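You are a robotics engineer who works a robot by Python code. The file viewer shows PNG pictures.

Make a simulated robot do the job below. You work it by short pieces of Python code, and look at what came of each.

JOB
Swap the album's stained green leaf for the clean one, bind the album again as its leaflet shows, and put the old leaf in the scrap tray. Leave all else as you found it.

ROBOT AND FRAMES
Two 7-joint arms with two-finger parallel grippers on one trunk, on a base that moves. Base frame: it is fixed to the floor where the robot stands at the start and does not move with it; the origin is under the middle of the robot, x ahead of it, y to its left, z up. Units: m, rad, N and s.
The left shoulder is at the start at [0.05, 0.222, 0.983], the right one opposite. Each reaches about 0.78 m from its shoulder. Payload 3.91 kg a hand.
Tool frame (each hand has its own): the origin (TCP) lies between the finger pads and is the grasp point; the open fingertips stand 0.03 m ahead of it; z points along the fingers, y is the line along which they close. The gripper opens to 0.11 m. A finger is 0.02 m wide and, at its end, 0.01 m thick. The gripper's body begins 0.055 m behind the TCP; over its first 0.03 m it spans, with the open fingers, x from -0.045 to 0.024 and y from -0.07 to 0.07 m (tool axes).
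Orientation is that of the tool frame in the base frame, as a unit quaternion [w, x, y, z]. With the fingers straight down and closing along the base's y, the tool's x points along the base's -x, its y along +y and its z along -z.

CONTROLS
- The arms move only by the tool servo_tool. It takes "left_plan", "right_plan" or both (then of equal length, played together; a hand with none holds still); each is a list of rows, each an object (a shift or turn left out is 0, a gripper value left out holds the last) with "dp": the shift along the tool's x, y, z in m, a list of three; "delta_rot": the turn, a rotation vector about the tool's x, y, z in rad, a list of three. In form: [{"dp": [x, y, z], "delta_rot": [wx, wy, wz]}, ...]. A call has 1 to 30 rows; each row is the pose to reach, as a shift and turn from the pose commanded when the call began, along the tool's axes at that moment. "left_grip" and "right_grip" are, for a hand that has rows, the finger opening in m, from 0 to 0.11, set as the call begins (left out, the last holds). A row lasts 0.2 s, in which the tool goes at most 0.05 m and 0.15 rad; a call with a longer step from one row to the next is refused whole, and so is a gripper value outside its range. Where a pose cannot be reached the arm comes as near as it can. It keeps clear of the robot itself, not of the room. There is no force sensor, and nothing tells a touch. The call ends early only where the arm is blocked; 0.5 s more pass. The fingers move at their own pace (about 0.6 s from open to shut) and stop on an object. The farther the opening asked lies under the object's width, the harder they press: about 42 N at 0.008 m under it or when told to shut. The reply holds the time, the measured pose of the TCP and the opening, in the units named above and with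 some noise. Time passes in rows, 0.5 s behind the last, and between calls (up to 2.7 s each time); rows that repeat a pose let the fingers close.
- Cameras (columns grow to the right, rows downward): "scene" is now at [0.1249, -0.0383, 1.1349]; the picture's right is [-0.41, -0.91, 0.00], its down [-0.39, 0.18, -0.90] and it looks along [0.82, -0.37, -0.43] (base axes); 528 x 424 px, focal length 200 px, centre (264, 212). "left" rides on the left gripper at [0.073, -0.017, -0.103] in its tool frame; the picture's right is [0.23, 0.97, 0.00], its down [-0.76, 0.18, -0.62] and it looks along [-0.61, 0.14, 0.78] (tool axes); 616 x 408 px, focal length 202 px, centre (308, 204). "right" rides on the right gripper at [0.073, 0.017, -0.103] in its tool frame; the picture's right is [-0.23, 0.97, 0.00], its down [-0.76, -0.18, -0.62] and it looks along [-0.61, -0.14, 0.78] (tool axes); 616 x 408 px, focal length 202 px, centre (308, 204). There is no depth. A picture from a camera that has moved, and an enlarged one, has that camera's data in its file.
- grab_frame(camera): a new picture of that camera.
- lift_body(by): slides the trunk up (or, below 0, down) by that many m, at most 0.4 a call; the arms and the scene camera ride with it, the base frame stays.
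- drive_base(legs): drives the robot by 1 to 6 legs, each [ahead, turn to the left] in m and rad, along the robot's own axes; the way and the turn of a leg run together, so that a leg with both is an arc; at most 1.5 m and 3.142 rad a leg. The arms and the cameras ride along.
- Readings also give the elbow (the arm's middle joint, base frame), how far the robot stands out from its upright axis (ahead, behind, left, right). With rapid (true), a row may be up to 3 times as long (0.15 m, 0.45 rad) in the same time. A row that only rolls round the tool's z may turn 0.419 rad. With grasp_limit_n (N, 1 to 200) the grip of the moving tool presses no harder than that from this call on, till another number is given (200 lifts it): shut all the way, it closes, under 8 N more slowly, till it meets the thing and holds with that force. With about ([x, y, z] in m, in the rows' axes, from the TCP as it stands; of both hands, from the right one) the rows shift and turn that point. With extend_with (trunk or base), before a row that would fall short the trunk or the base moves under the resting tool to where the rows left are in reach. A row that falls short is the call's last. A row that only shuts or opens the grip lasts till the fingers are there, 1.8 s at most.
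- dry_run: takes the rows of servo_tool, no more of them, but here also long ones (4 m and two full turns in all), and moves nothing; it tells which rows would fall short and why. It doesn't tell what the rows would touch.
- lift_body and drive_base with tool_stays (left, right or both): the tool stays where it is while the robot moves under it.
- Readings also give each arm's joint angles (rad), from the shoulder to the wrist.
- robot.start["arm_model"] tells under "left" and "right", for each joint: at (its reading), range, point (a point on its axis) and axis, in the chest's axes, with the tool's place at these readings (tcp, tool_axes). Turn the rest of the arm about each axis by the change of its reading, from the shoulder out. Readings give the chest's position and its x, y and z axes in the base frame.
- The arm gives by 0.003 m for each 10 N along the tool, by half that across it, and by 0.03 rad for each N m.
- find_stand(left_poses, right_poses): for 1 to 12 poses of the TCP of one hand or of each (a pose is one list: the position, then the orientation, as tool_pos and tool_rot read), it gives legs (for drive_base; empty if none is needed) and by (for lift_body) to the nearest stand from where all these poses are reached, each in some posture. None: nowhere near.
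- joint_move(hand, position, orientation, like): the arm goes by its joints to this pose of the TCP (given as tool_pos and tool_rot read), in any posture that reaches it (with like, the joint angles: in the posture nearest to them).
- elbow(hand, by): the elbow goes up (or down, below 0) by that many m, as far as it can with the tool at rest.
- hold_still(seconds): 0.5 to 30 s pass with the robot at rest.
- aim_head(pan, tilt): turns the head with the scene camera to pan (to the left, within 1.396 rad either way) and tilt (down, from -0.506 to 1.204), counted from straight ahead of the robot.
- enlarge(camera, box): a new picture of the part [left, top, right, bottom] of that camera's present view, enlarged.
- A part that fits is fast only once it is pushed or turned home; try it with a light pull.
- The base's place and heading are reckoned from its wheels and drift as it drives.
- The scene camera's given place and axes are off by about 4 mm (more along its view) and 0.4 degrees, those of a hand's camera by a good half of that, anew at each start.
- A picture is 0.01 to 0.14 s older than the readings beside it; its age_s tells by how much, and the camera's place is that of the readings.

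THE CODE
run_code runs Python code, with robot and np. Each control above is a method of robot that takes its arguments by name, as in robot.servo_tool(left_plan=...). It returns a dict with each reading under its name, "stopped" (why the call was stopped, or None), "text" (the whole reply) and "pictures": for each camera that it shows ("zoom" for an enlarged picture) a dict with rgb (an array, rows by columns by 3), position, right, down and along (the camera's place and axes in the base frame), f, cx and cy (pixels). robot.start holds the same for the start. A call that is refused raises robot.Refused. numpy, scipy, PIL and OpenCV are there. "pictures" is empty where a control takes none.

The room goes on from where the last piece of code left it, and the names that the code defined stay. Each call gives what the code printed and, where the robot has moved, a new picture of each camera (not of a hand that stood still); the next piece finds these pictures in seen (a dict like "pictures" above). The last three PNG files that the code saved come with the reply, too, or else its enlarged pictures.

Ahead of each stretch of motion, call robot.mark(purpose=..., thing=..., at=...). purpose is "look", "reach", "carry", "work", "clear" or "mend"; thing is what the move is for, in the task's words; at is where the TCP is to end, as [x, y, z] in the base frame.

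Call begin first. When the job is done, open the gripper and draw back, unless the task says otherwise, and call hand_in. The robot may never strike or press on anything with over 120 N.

Request:
begin()

```text
The code runs in /workdir/runs/start0.
time: 0.0
left_tool_pos: [0.4652, 0.0338, 1.0874]
left_tool_rot: [0.0, 0.001, 1.0, 0.0]
left_opening: 0.1098
left_joint angles: [2.157, 0.096, -1.497, 0.918, -1.152, 2.011, -2.203]
left_elbow: [0.2981, 0.2312, 1.1464]
right_tool_pos: [0.3169, -0.3404, 1.0539]
right_tool_rot: [0.0, 0.001, 1.0, 0.0]
right_opening: 0.1096
right_joint angles: [-0.045, 2.142, 0.574, 1.819, -0.864, 1.847, -2.606]
right_elbow: [0.074, -0.4679, 1.154]
trunk travel left (down, up): [-0.225, 0.257]
robot x, y, heading: [-0.0009, 0.0013, 0.001]
stands out: [0.512, 0.293, 0.296, 0.54]
chest position: [-0.0008, -0.0005, 0.9836]
chest axes: [[1.0, 0.0, 0.0], [0.0, 1.0, 0.0], [0.0, 0.0, 1.0]]
head pan, tilt: [-0.424, 0.443]
at 0 s; pictures: scene, right, left
```

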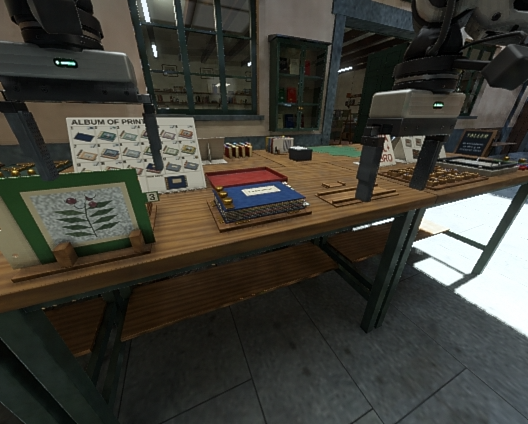

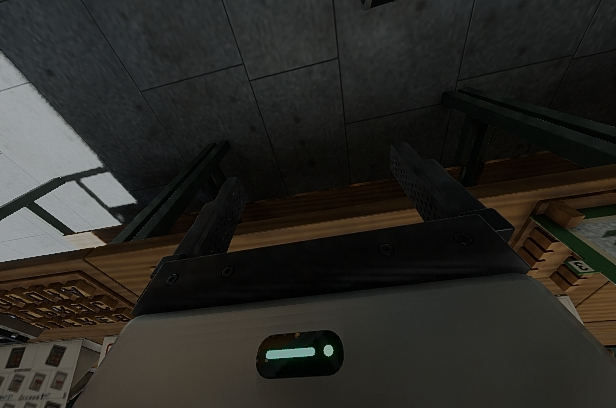

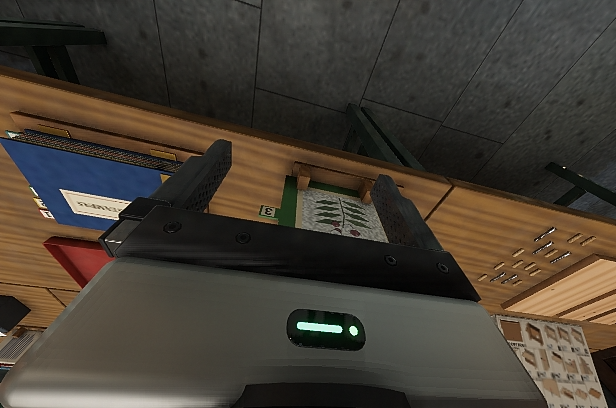

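```python
from PIL import Image
import cv2
def save(p,name,scale=1):
    im=Image.fromarray(p['rgb'])
    if scale!=1: im=im.resize((int(im.width*scale),int(im.height*scale)),Image.LANCZOS)
    im.save(name)
def zoom(cam,box,name):
    r=robot.enlarge(camera=cam,box=box)
    p=r['pictures']['zoom']; save(p,name); return p
z1=zoom('scene',[60,110,210,200],'z1.png')
z2=zoom('scene',[195,160,325,240],'z2.png')
z3=zoom('scene',[0,150,180,290],'z3.png')
print(z1['rgb'].shape,{k:v for k,v in z1.items() if k!='rgb'})
print(robot.start['arm_model'])
print(robot.start.keys())
```

```text
(424, 528, 3) {'position': array([ 0.1249, -0.0383,  1.1349]), 'right': array([-0.4108, -0.9117,  0.    ]), 'down': array([-0.3914,  0.1763, -0.9032]), 'along': array([ 0.8234, -0.371 , -0.4293]), 'f': 703.5, 'cx': 718.1, 'cy': 412.6, 'age_s': 0.1}
{'left': {'at': [2.1567, 0.09634, -1.49732, 0.91769, -1.15227, 2.00992, -2.20261], 'range': [[-1.15192, 2.96706], [-0.40143, 2.56563], [-2.56563, 2.56563], [0.03491, 2.51327], [-2.86234, 2.86234], [-2.00713, 2.00713], [-3.00197, 3.00197]], 'point': [[0.05, 0.1578, 0.0], [0.05, 0.2222, 0.0], [0.124, 0.2308, 0.0491], [0.2976, 0.231, 0.1661], [0.3596, 0.1773, 0.2126], [0.4644, 0.0344, 0.2959], [0.4644, 0.0344, 0.2409]], 'axis': [[0.0, -1.0, 0.0], [-0.5529, 0.0, 0.8332], [-0.8294, -0.0962, -0.5504], [0.5573, -0.0731, -0.8271], [-0.5352, 0.7299, -0.4252], [0.8065, 0.5912, -0.0003], [0.0002, 0.0002, 1.0]], 'slides': [False, False, False, False, False, False, False], 'tcp': [0.4644, 0.0343, 0.1059], 'tool_axes': [[-1.0, -0.0007, 0.0002], [-0.0007, 1.0, -0.0002], [-0.0002, -0.0002, -1.0]]}, 'right': {'at': [-0.04555, 2.14134, 0.57334, 1.81863, -0.86324, 1.84691, -2.60525], 'range': [[-1.15192, 2.96706], [-0.40143, 2.56563], [-2.56563, 2.56563], [0.03491, 2.51327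], [-2.86234, 2.86234], [-2.00713, 2.00713], [-3.00197, 3.00197]], 'point': [[0.05, -0.1578, 0.0], [0.05, -0.2222, 0.0], [0.0522, -0.2974, 0.0482], [0.0745, -0.4668, 0.1689], [0.1555, -0.4365, 0.2066], [0.3176, -0.3405, 0.26], [0.3176, -0.3405, 0.205]], 'axis': [[0.0, -1.0, 0.0], [-0.999, 0.0, 0.0456], [0.0246, -0.8416, 0.5395], [-0.5096, 0.4537, 0.731], [0.8277, 0.4904, 0.2726], [-0.5097, 0.8603, -0.0002], [0.0001, -0.0001, -1.0]], 'slides': [False, False, False, False, False, False, False], 'tcp': [0.3176, -0.3405, 0.07], 'tool_axes': [[-1.0, 0.0014, -0.0001], [0.0014, 1.0, -0.0001], [0.0001, -0.0001, -1.0]]}}
dict_keys(['stopped', 'text', 'time', 'left_tool_pos', 'left_tool_rot', 'left_opening', 'left_joint angles', 'left_elbow', 'right_tool_pos', 'right_tool_rot', 'right_opening', 'right_joint angles', 'right_elbow', 'trunk travel left (down, up)', 'robot x, y, heading', 'stands out', 'chest position', 'chest axes', 'head pan, tilt', 'pictures', 'arm_model'])
at 0 s; pictures: z1.png, z2.png, z3.png
```

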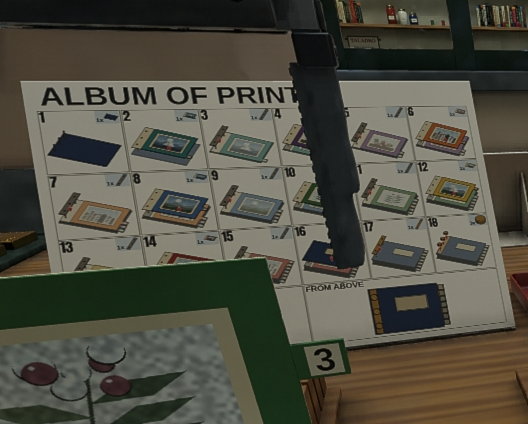

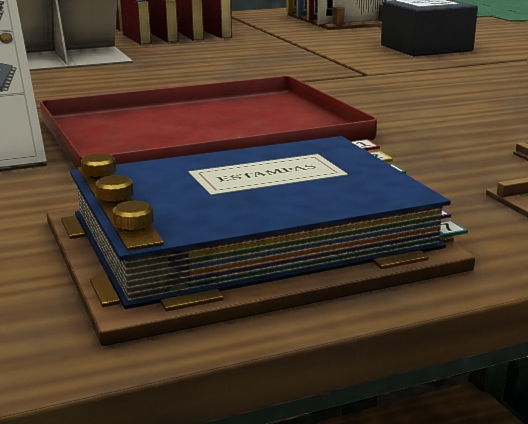

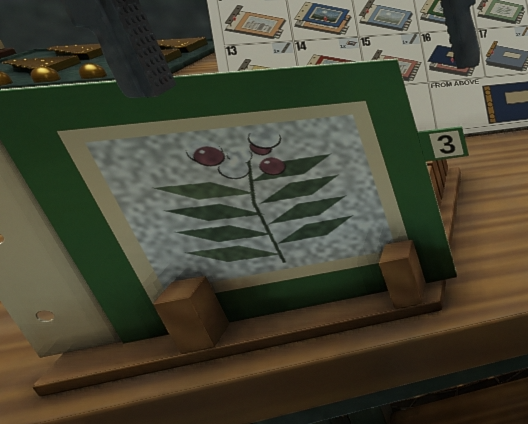

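```python
z1=zoom('scene',[62,118,142,182],'z1.png')
z2=zoom('scene',[130,120,210,195],'z2.png')
z3=zoom('scene',[205,172,275,232],'z3.png')
for n in ['z1','z2','z3']:
    im=Image.open(n+'.png'); im.resize((im.width*2,im.height*2),Image.LANCZOS).save(n+'.png')
```

```text
at 0 s; pictures: z1.png, z2.png, z3.png
```

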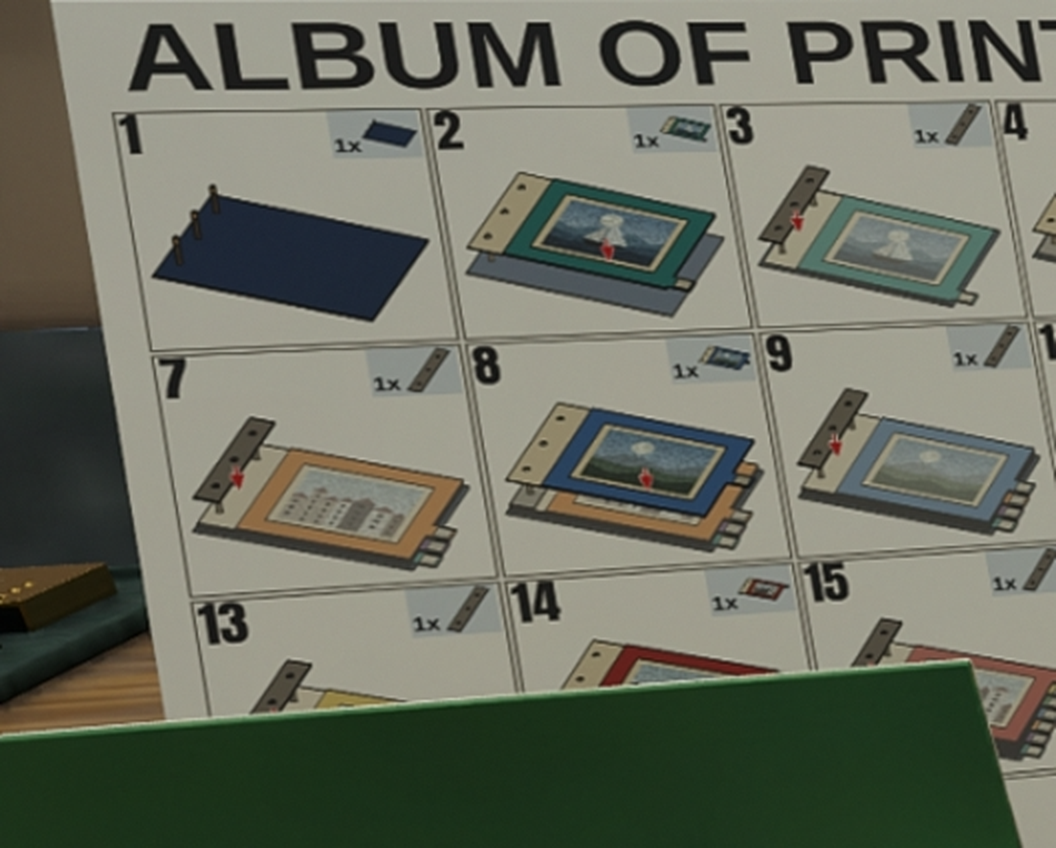

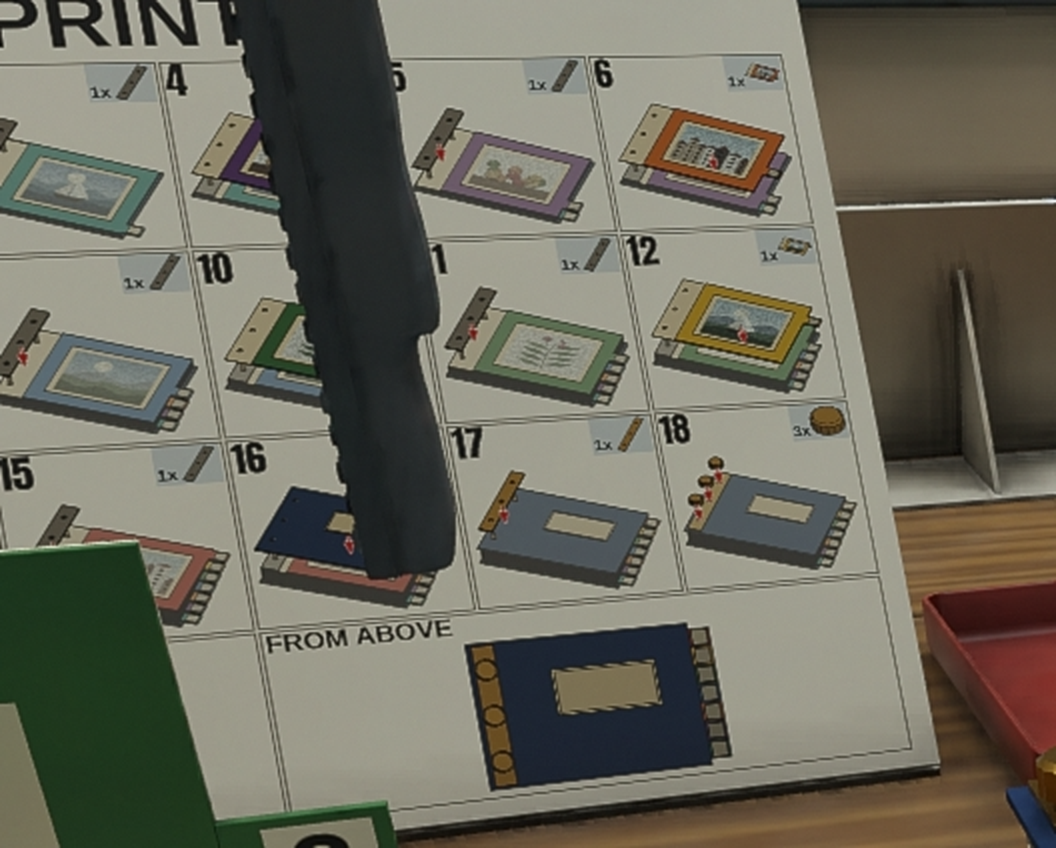

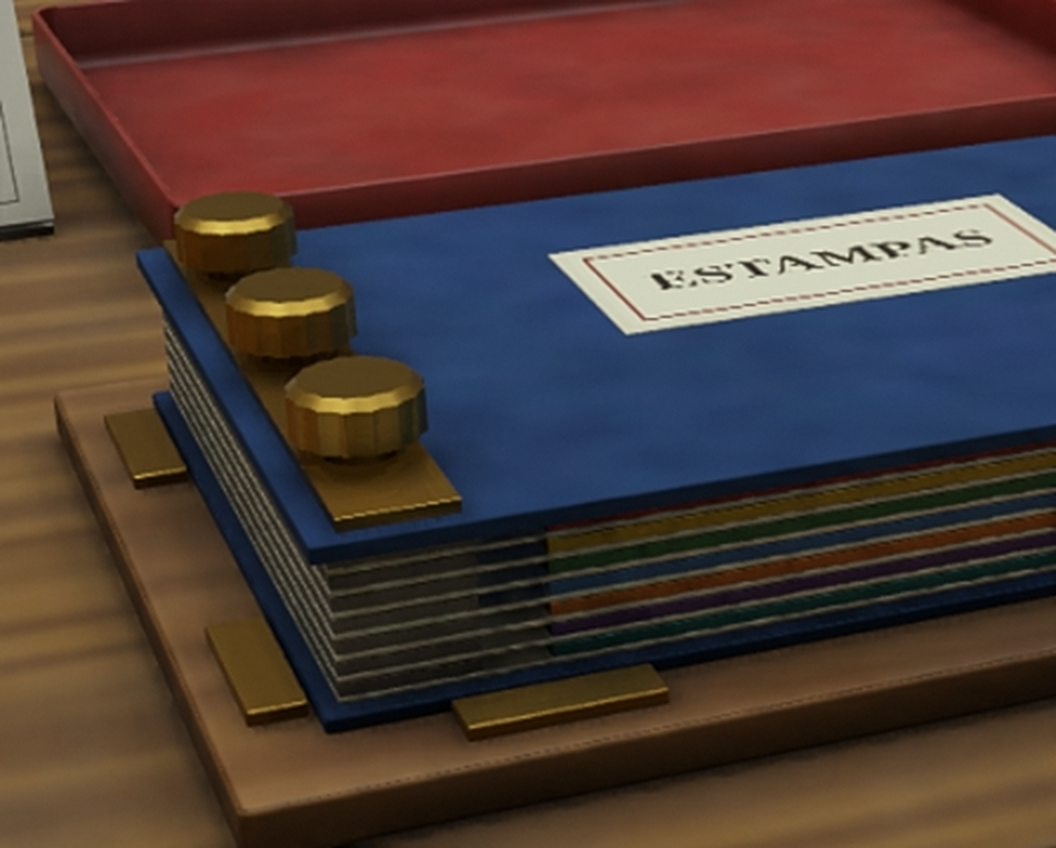

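```python
z1=zoom('scene',[255,170,325,226],'z1.png')
z2=zoom('scene',[305,150,425,220],'z2.png')
z3=zoom('left',[220,130,420,263],'z3.png')
for n in ['z1','z2','z3']:
    im=Image.open(n+'.png'); im.resize((im.width*2,im.height*2),Image.LANCZOS).save(n+'.png')
```

```text
at 0 s; pictures: z1.png, z2.png, z3.png
```

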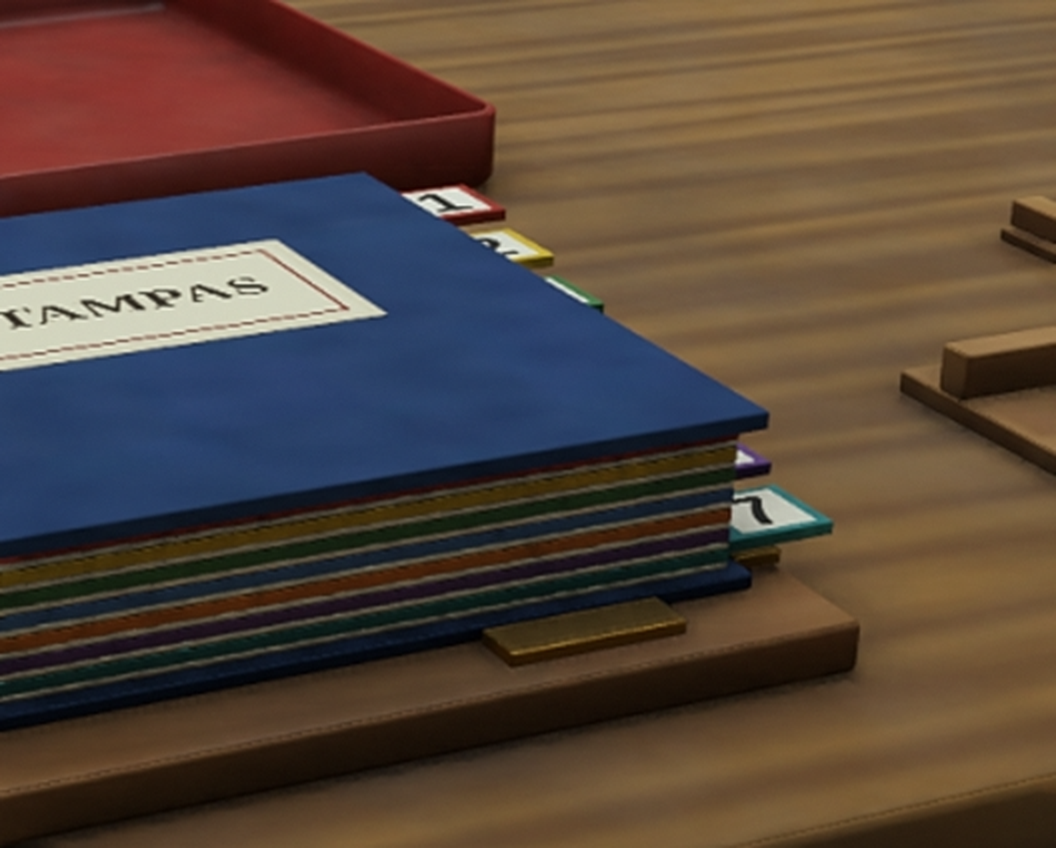

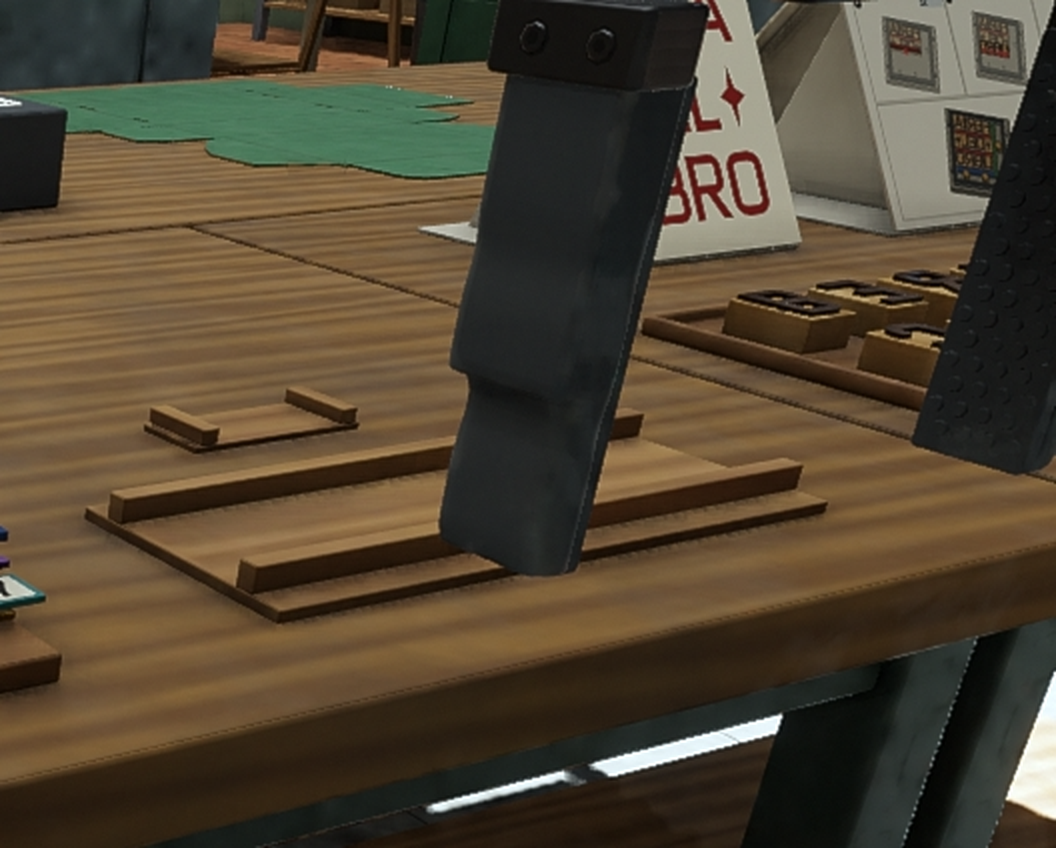

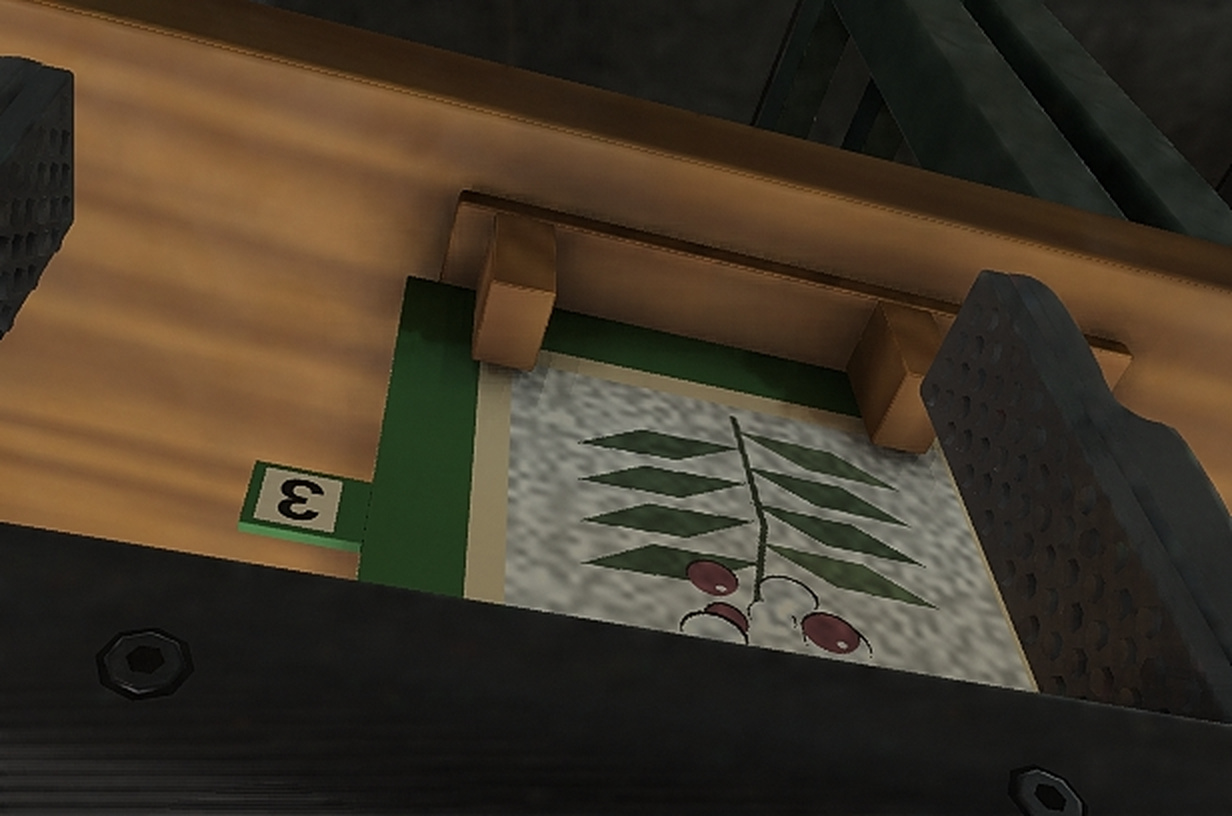

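```python
from scipy.spatial.transform import Rotation as Rot
np.set_printoptions(precision=4,suppress=True)
def ray(p,u,v):
    d=np.array(p['along'])+np.array(p['right'])*(u-p['cx'])/p['f']+np.array(p['down'])*(v-p['cy'])/p['f']
    return np.array(p['position']),d/np.linalg.norm(d)
def onz(p,u,v,z):
    o,d=ray(p,u,v); return o+d*(z-o[2])/d[2]
def proj(p,X):
    d=np.array(X)-np.array(p['position']); a=d@np.array(p['along'])
    return np.array([p['cx']+p['f']*(d@np.array(p['right']))/a,p['cy']+p['f']*(d@np.array(p['down']))/a])
def tri(obs):
    A=np.zeros((3,3));b=np.zeros(3);rs=[]
    for p,u,v in obs:
        o,d=ray(p,u,v);M=np.eye(3)-np.outer(d,d);A+=M;b+=M@o;rs.append((o,M))
    X=np.linalg.solve(A,b)
    return X,[round(float(np.linalg.norm(M@(X-o))),4) for o,M in rs]
def zoom2(cam,box,name,s=2):
    r=robot.enlarge(camera=cam,box=box)
    p=dict(r['pictures']['zoom'])
    im=Image.fromarray(p['rgb']); im=im.resize((im.width*s,im.height*s),Image.LANCZOS); im.save(name)
    p['rgb']=np.array(im); p['f']*=s; p['cx']=p['cx']*s; p['cy']=p['cy']*s
    return p
S0=robot.start['pictures']['scene'];L0=robot.start['pictures']['left'];R0=robot.start['pictures']['right']
a=zoom2('scene',[195,160,325,240],'z1.png')
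b=zoom2('left',[0,90,220,236],'z2.png')
c=zoom2('scene',[0,150,180,290],'z3.png')
for p in (a,b,c): print({k:v for k,v in p.items() if k!='rgb'})
```

```text
{'position': array([ 0.1249, -0.0383,  1.1349]), 'right': array([-0.4108, -0.9117,  0.    ]), 'down': array([-0.3914,  0.1763, -0.9032]), 'along': array([ 0.8234, -0.371 , -0.4293]), 'f': 1623.6, 'cx': 560.4, 'cy': 521.4, 'age_s': 0.1}
{'position': array([0.3909, 0.0186, 1.1907]), 'right': array([-0.2291,  0.9734,  0.0002]), 'down': array([0.7606, 0.1788, 0.624 ]), 'along': array([ 0.6075,  0.1431, -0.7814]), 'f': 1130.2, 'cx': 1721.4, 'cy': 637.2, 'age_s': 0.119}
{'position': array([ 0.1249, -0.0383,  1.1349]), 'right': array([-0.4108, -0.9117,  0.    ]), 'down': array([-0.3914,  0.1763, -0.9032]), 'along': array([ 0.8234, -0.371 , -0.4293]), 'f': 1172.6, 'cx': 1548.8, 'cy': 377.0, 'age_s': 0.1}
at 0 s; pictures: z1.png, z2.png, z3.png
```

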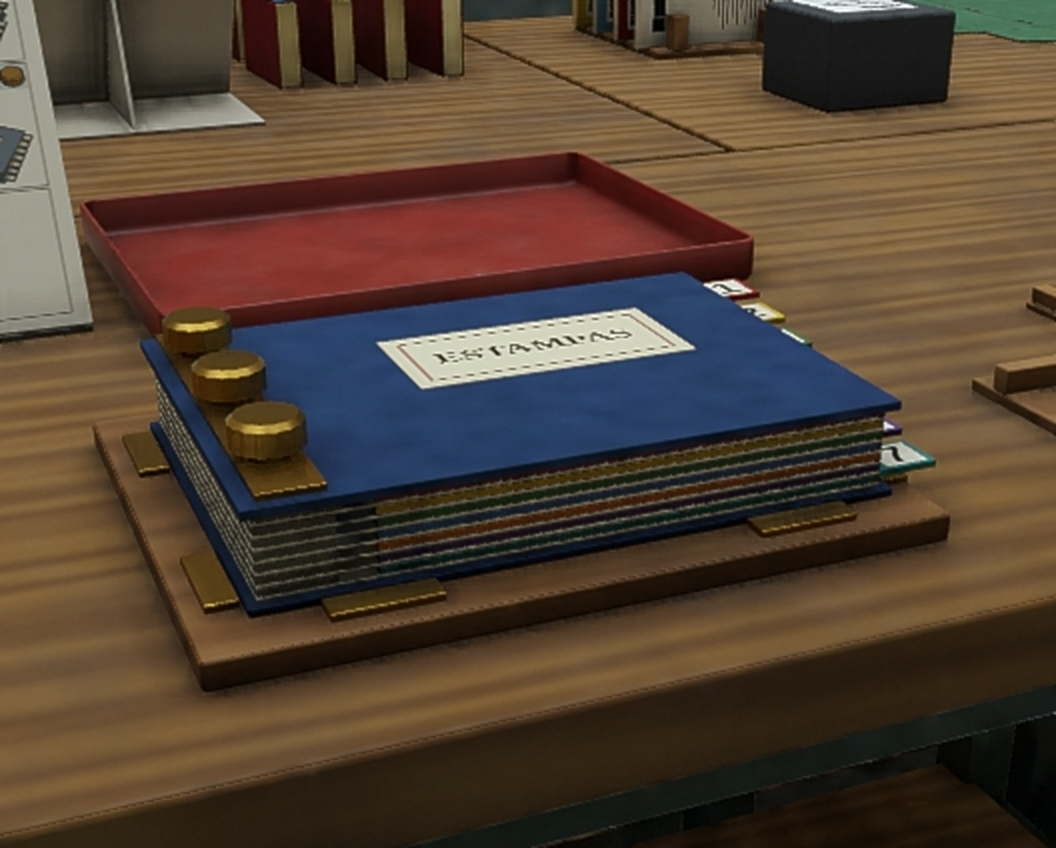

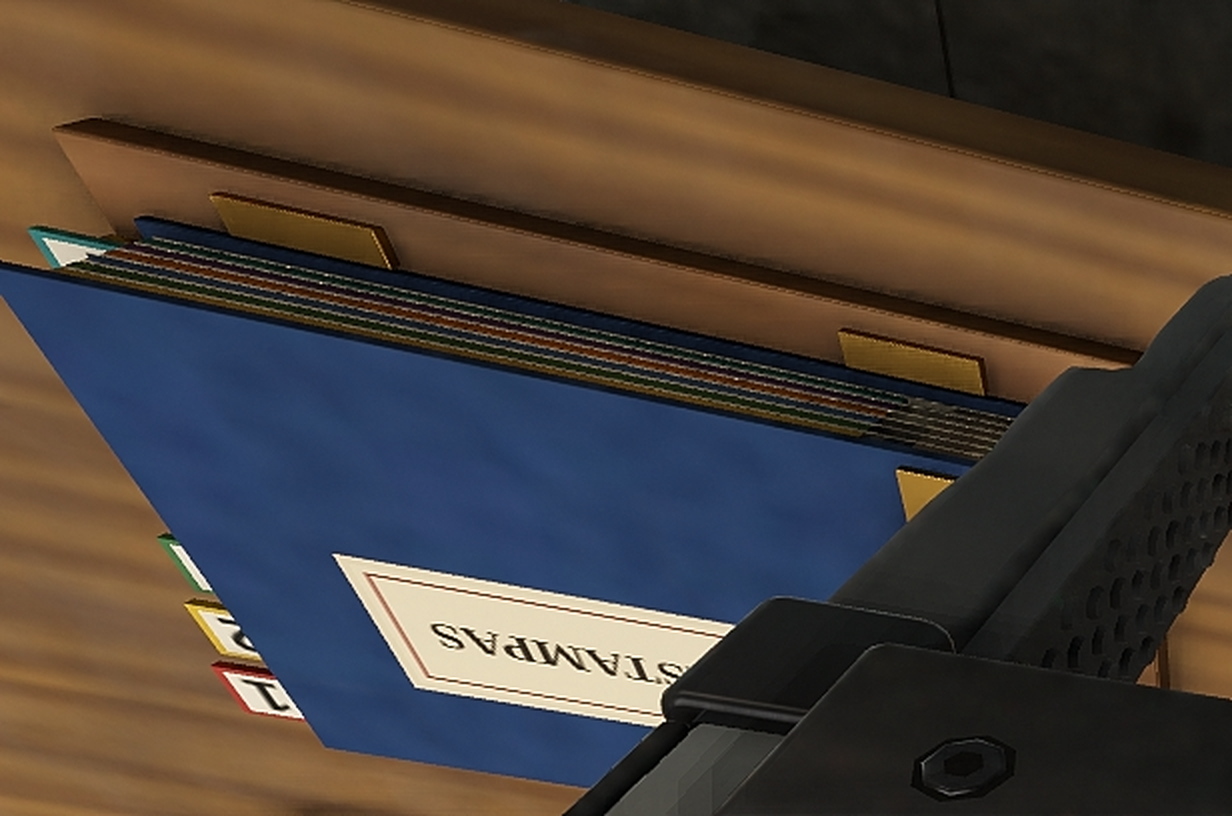

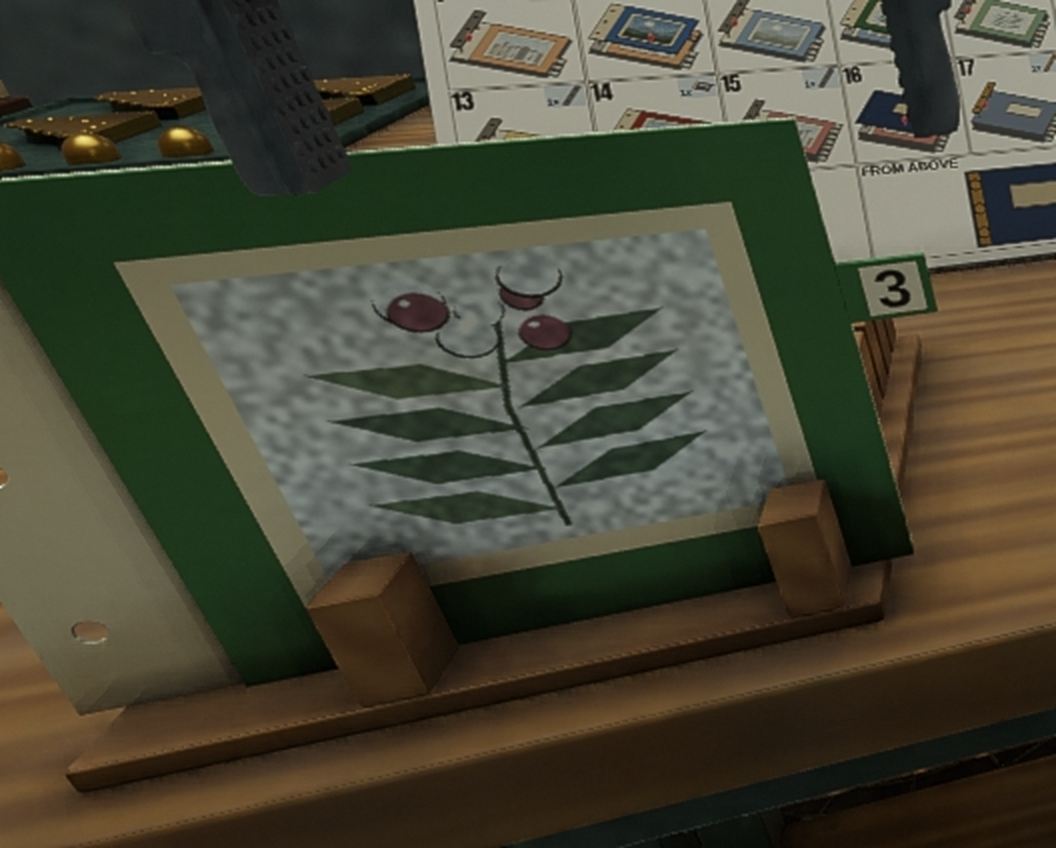

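```python
print('label near right',tri([(a,695,349),(b,333,554)]))
print('label far right',tri([(a,637,307),(b,415,686)]))
print('cover far right',tri([(a,683,272),(b,326,746)]))
print('board near right top',tri([(a,949,515),(b,54,129)]))
print('board near right bottom',tri([(a,947,539),(b,97,118)]))
print('strip near right',tri([(a,326,484),(b,897,469)]))
print('tab7 corner',tri([(a,935,459),(b,29,229)]))
d=zoom2('left',[220,130,420,263],'z3.png')
print('leaf low right',tri([(c,913,553),(d,408,277)]))
print('tab3 low right',tri([(c,936,310),(d,256,461)]))
print('tab3 top right',tri([(c,923,254),(d,239,522)]))
print('rack near right top',tri([(c,881,600),(d,458,204)]))
print('rack near right bottom',tri([(c,883,619),(d,465,190)]))
```

```text
label near right (array([ 0.672 , -0.3429,  0.9134]), [0.0027, 0.0027])
label far right (array([ 0.724 , -0.3423,  0.9154]), [0.0033, 0.0033])
cover far right (array([ 0.7625, -0.3853,  0.915 ]), [0.0034, 0.0034])
board near right top (array([ 0.5746, -0.4015,  0.8693]), [0.0028, 0.0028])
board near right bottom (array([ 0.5743, -0.4015,  0.8591]), [0.003, 0.003])
strip near right (array([ 0.5972, -0.1669,  0.9183]), [0.0005, 0.0005])
tab7 corner (array([ 0.6011, -0.4128,  0.8797]), [0.0033, 0.0033])
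leaf low right (array([0.5792, 0.0267, 0.8759]), [0.0039, 0.0039])
tab3 low right (array([ 0.5731, -0.0008,  0.9762]), [0.0029, 0.0029])
tab3 top right (array([ 0.5719, -0.0008,  0.9977]), [0.0026, 0.0026])
rack near right top (array([0.5542, 0.0369, 0.8732]), [0.0041, 0.0041])
rack near right bottom (array([0.5537, 0.0382, 0.8652]), [0.0039, 0.0039])
at 0 s; pictures: z3.png
```

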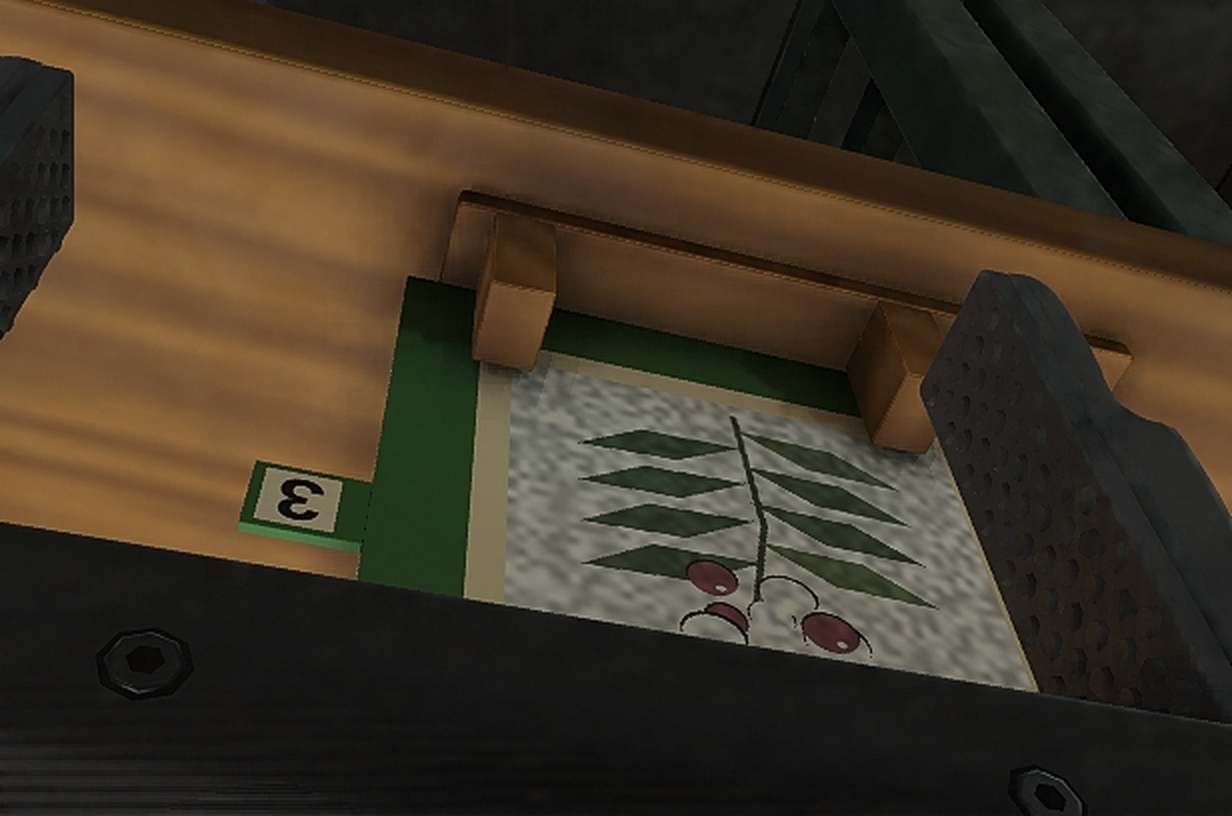

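```python
e=zoom2('scene',[305,150,425,220],'z2.png')
for n,uv in dict(bigNL=(278,620),bigNR=(826,510),bigFL=(86,520),smallNL=(196,451),smallNR=(357,428),smallFL=(146,432)).items(): print(n,onz(e,*uv,0.86))
print('edge',onz(e,0,790,0.86),onz(e,1050,540,0.86), onz(a,0,843,0.86))
robot.mark(purpose='look',thing='album, leaflet and rack',at=[0.3169,-0.3404,1.2739])
r=robot.lift_body(by=0.22); print(r['text'])
r=robot.aim_head(pan=-0.1,tilt=0.65); print(r['text'])
```

```text
bigNL [ 0.5855 -0.5143  0.86  ]
bigNR [ 0.5785 -0.8216  0.86  ]
bigFL [ 0.7035 -0.5138  0.86  ]
smallNL [ 0.7585 -0.621   0.86  ]
smallNR [ 0.7538 -0.7195  0.86  ]
smallFL [ 0.7924 -0.6181  0.86  ]
edge [ 0.5193 -0.3409  0.86  ] [ 0.5153 -0.8734  0.86  ] [ 0.5261 -0.048   0.86  ]
time: 3.3
left_tool_pos: [0.465, 0.0348, 1.3096]
left_tool_rot: [0.0, 0.001, 1.0, 0.0]
left_opening: 0.1098
left_joint angles: [2.159, 0.096, -1.497, 0.916, -1.15, 2.011, -2.203]
left_elbow: [0.2963, 0.2291, 1.3695]
right_tool_pos: [0.3174, -0.3394, 1.272]
right_tool_rot: [0.0, 0.001, 1.0, 0.0]
right_opening: 0.1096
right_joint angles: [-0.045, 2.143, 0.572, 1.817, -0.862, 1.847, -2.606]
right_elbow: [0.0702, -0.4674, 1.3704]
trunk travel left (down, up): [-0.445, 0.037]
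robot x, y, heading: [-0.0009, 0.0013, 0.001]
stands out: [0.512, 0.293, 0.296, 0.54]
chest position: [-0.0, 0.0001, 1.2016]
chest axes: [[1.0, 0.0, 0.0], [0.0, 1.0, 0.0001], [0.0, -0.0001, 1.0]]
head pan, tilt: [-0.424, 0.443]
time: 4.5
left_tool_pos: [0.4648, 0.0348, 1.31]
left_tool_rot: [0.0, 0.001, 1.0, 0.0]
left_opening: 0.1098
left_joint angles: [2.159, 0.096, -1.497, 0.916, -1.15, 2.012, -2.203]
left_elbow: [0.2951, 0.2327, 1.3702]
right_tool_pos: [0.3174, -0.3394, 1.2725]
right_tool_rot: [0.0, 0.001, 1.0, 0.0]
right_opening: 0.1096
right_joint angles: [-0.045, 2.143, 0.572, 1.817, -0.862, 1.848, -2.606]
right_elbow: [0.0702, -0.4674, 1.3704]
trunk travel left (down, up): [-0.445, 0.037]
robot x, y, heading: [-0.0009, 0.0013, 0.001]
stands out: [0.512, 0.293, 0.296, 0.54]
chest position: [-0.0, 0.0002, 1.2016]
chest axes: [[1.0, 0.0, 0.0], [0.0, 1.0, 0.0], [0.0, 0.0, 1.0]]
head pan, tilt: [-0.098, 0.649]
at 4 s; pictures: scene, right, left, z2.png
```

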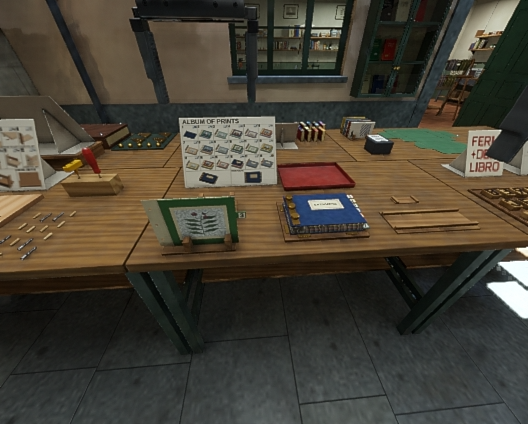

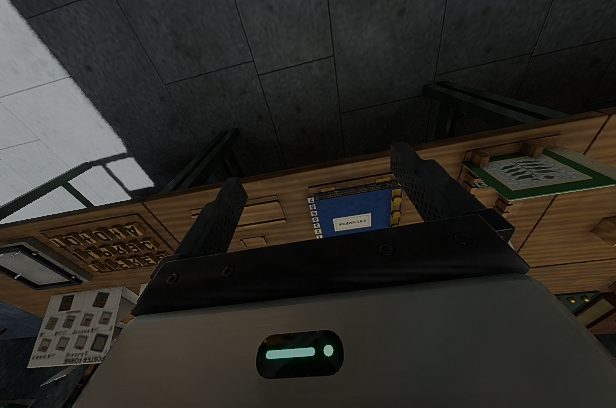

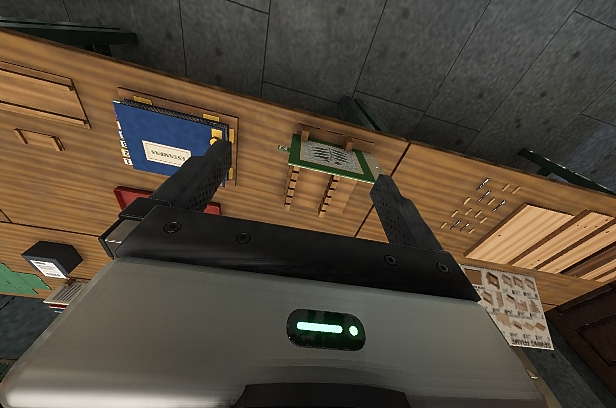

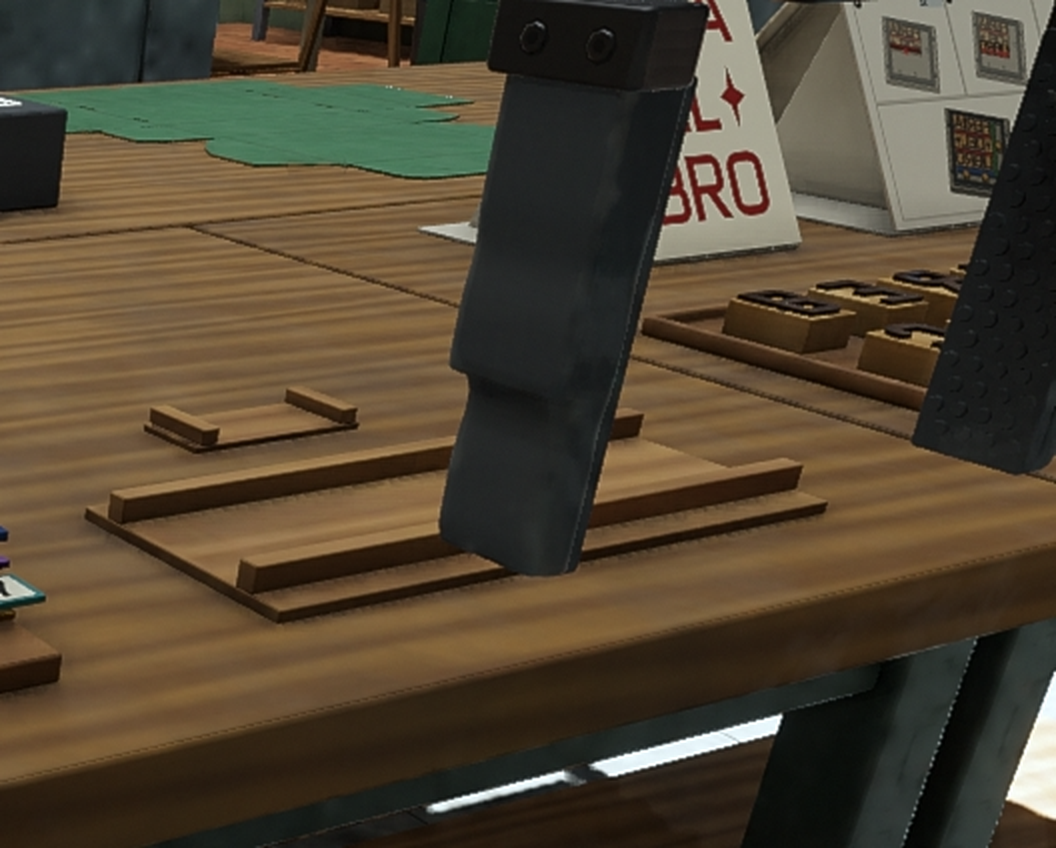

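```python
S1=seen['scene'];L1=seen['left'];R1=seen['right']
s1a=zoom2('scene',[175,112,281,197],'z1.png',3)
s1b=zoom2('scene',[275,160,380,245],'z2.png',3)
s1c=zoom2('left',[265,110,400,225],'z3.png',2)
```

```text
at 4 s; pictures: z1.png, z2.png, z3.png
```

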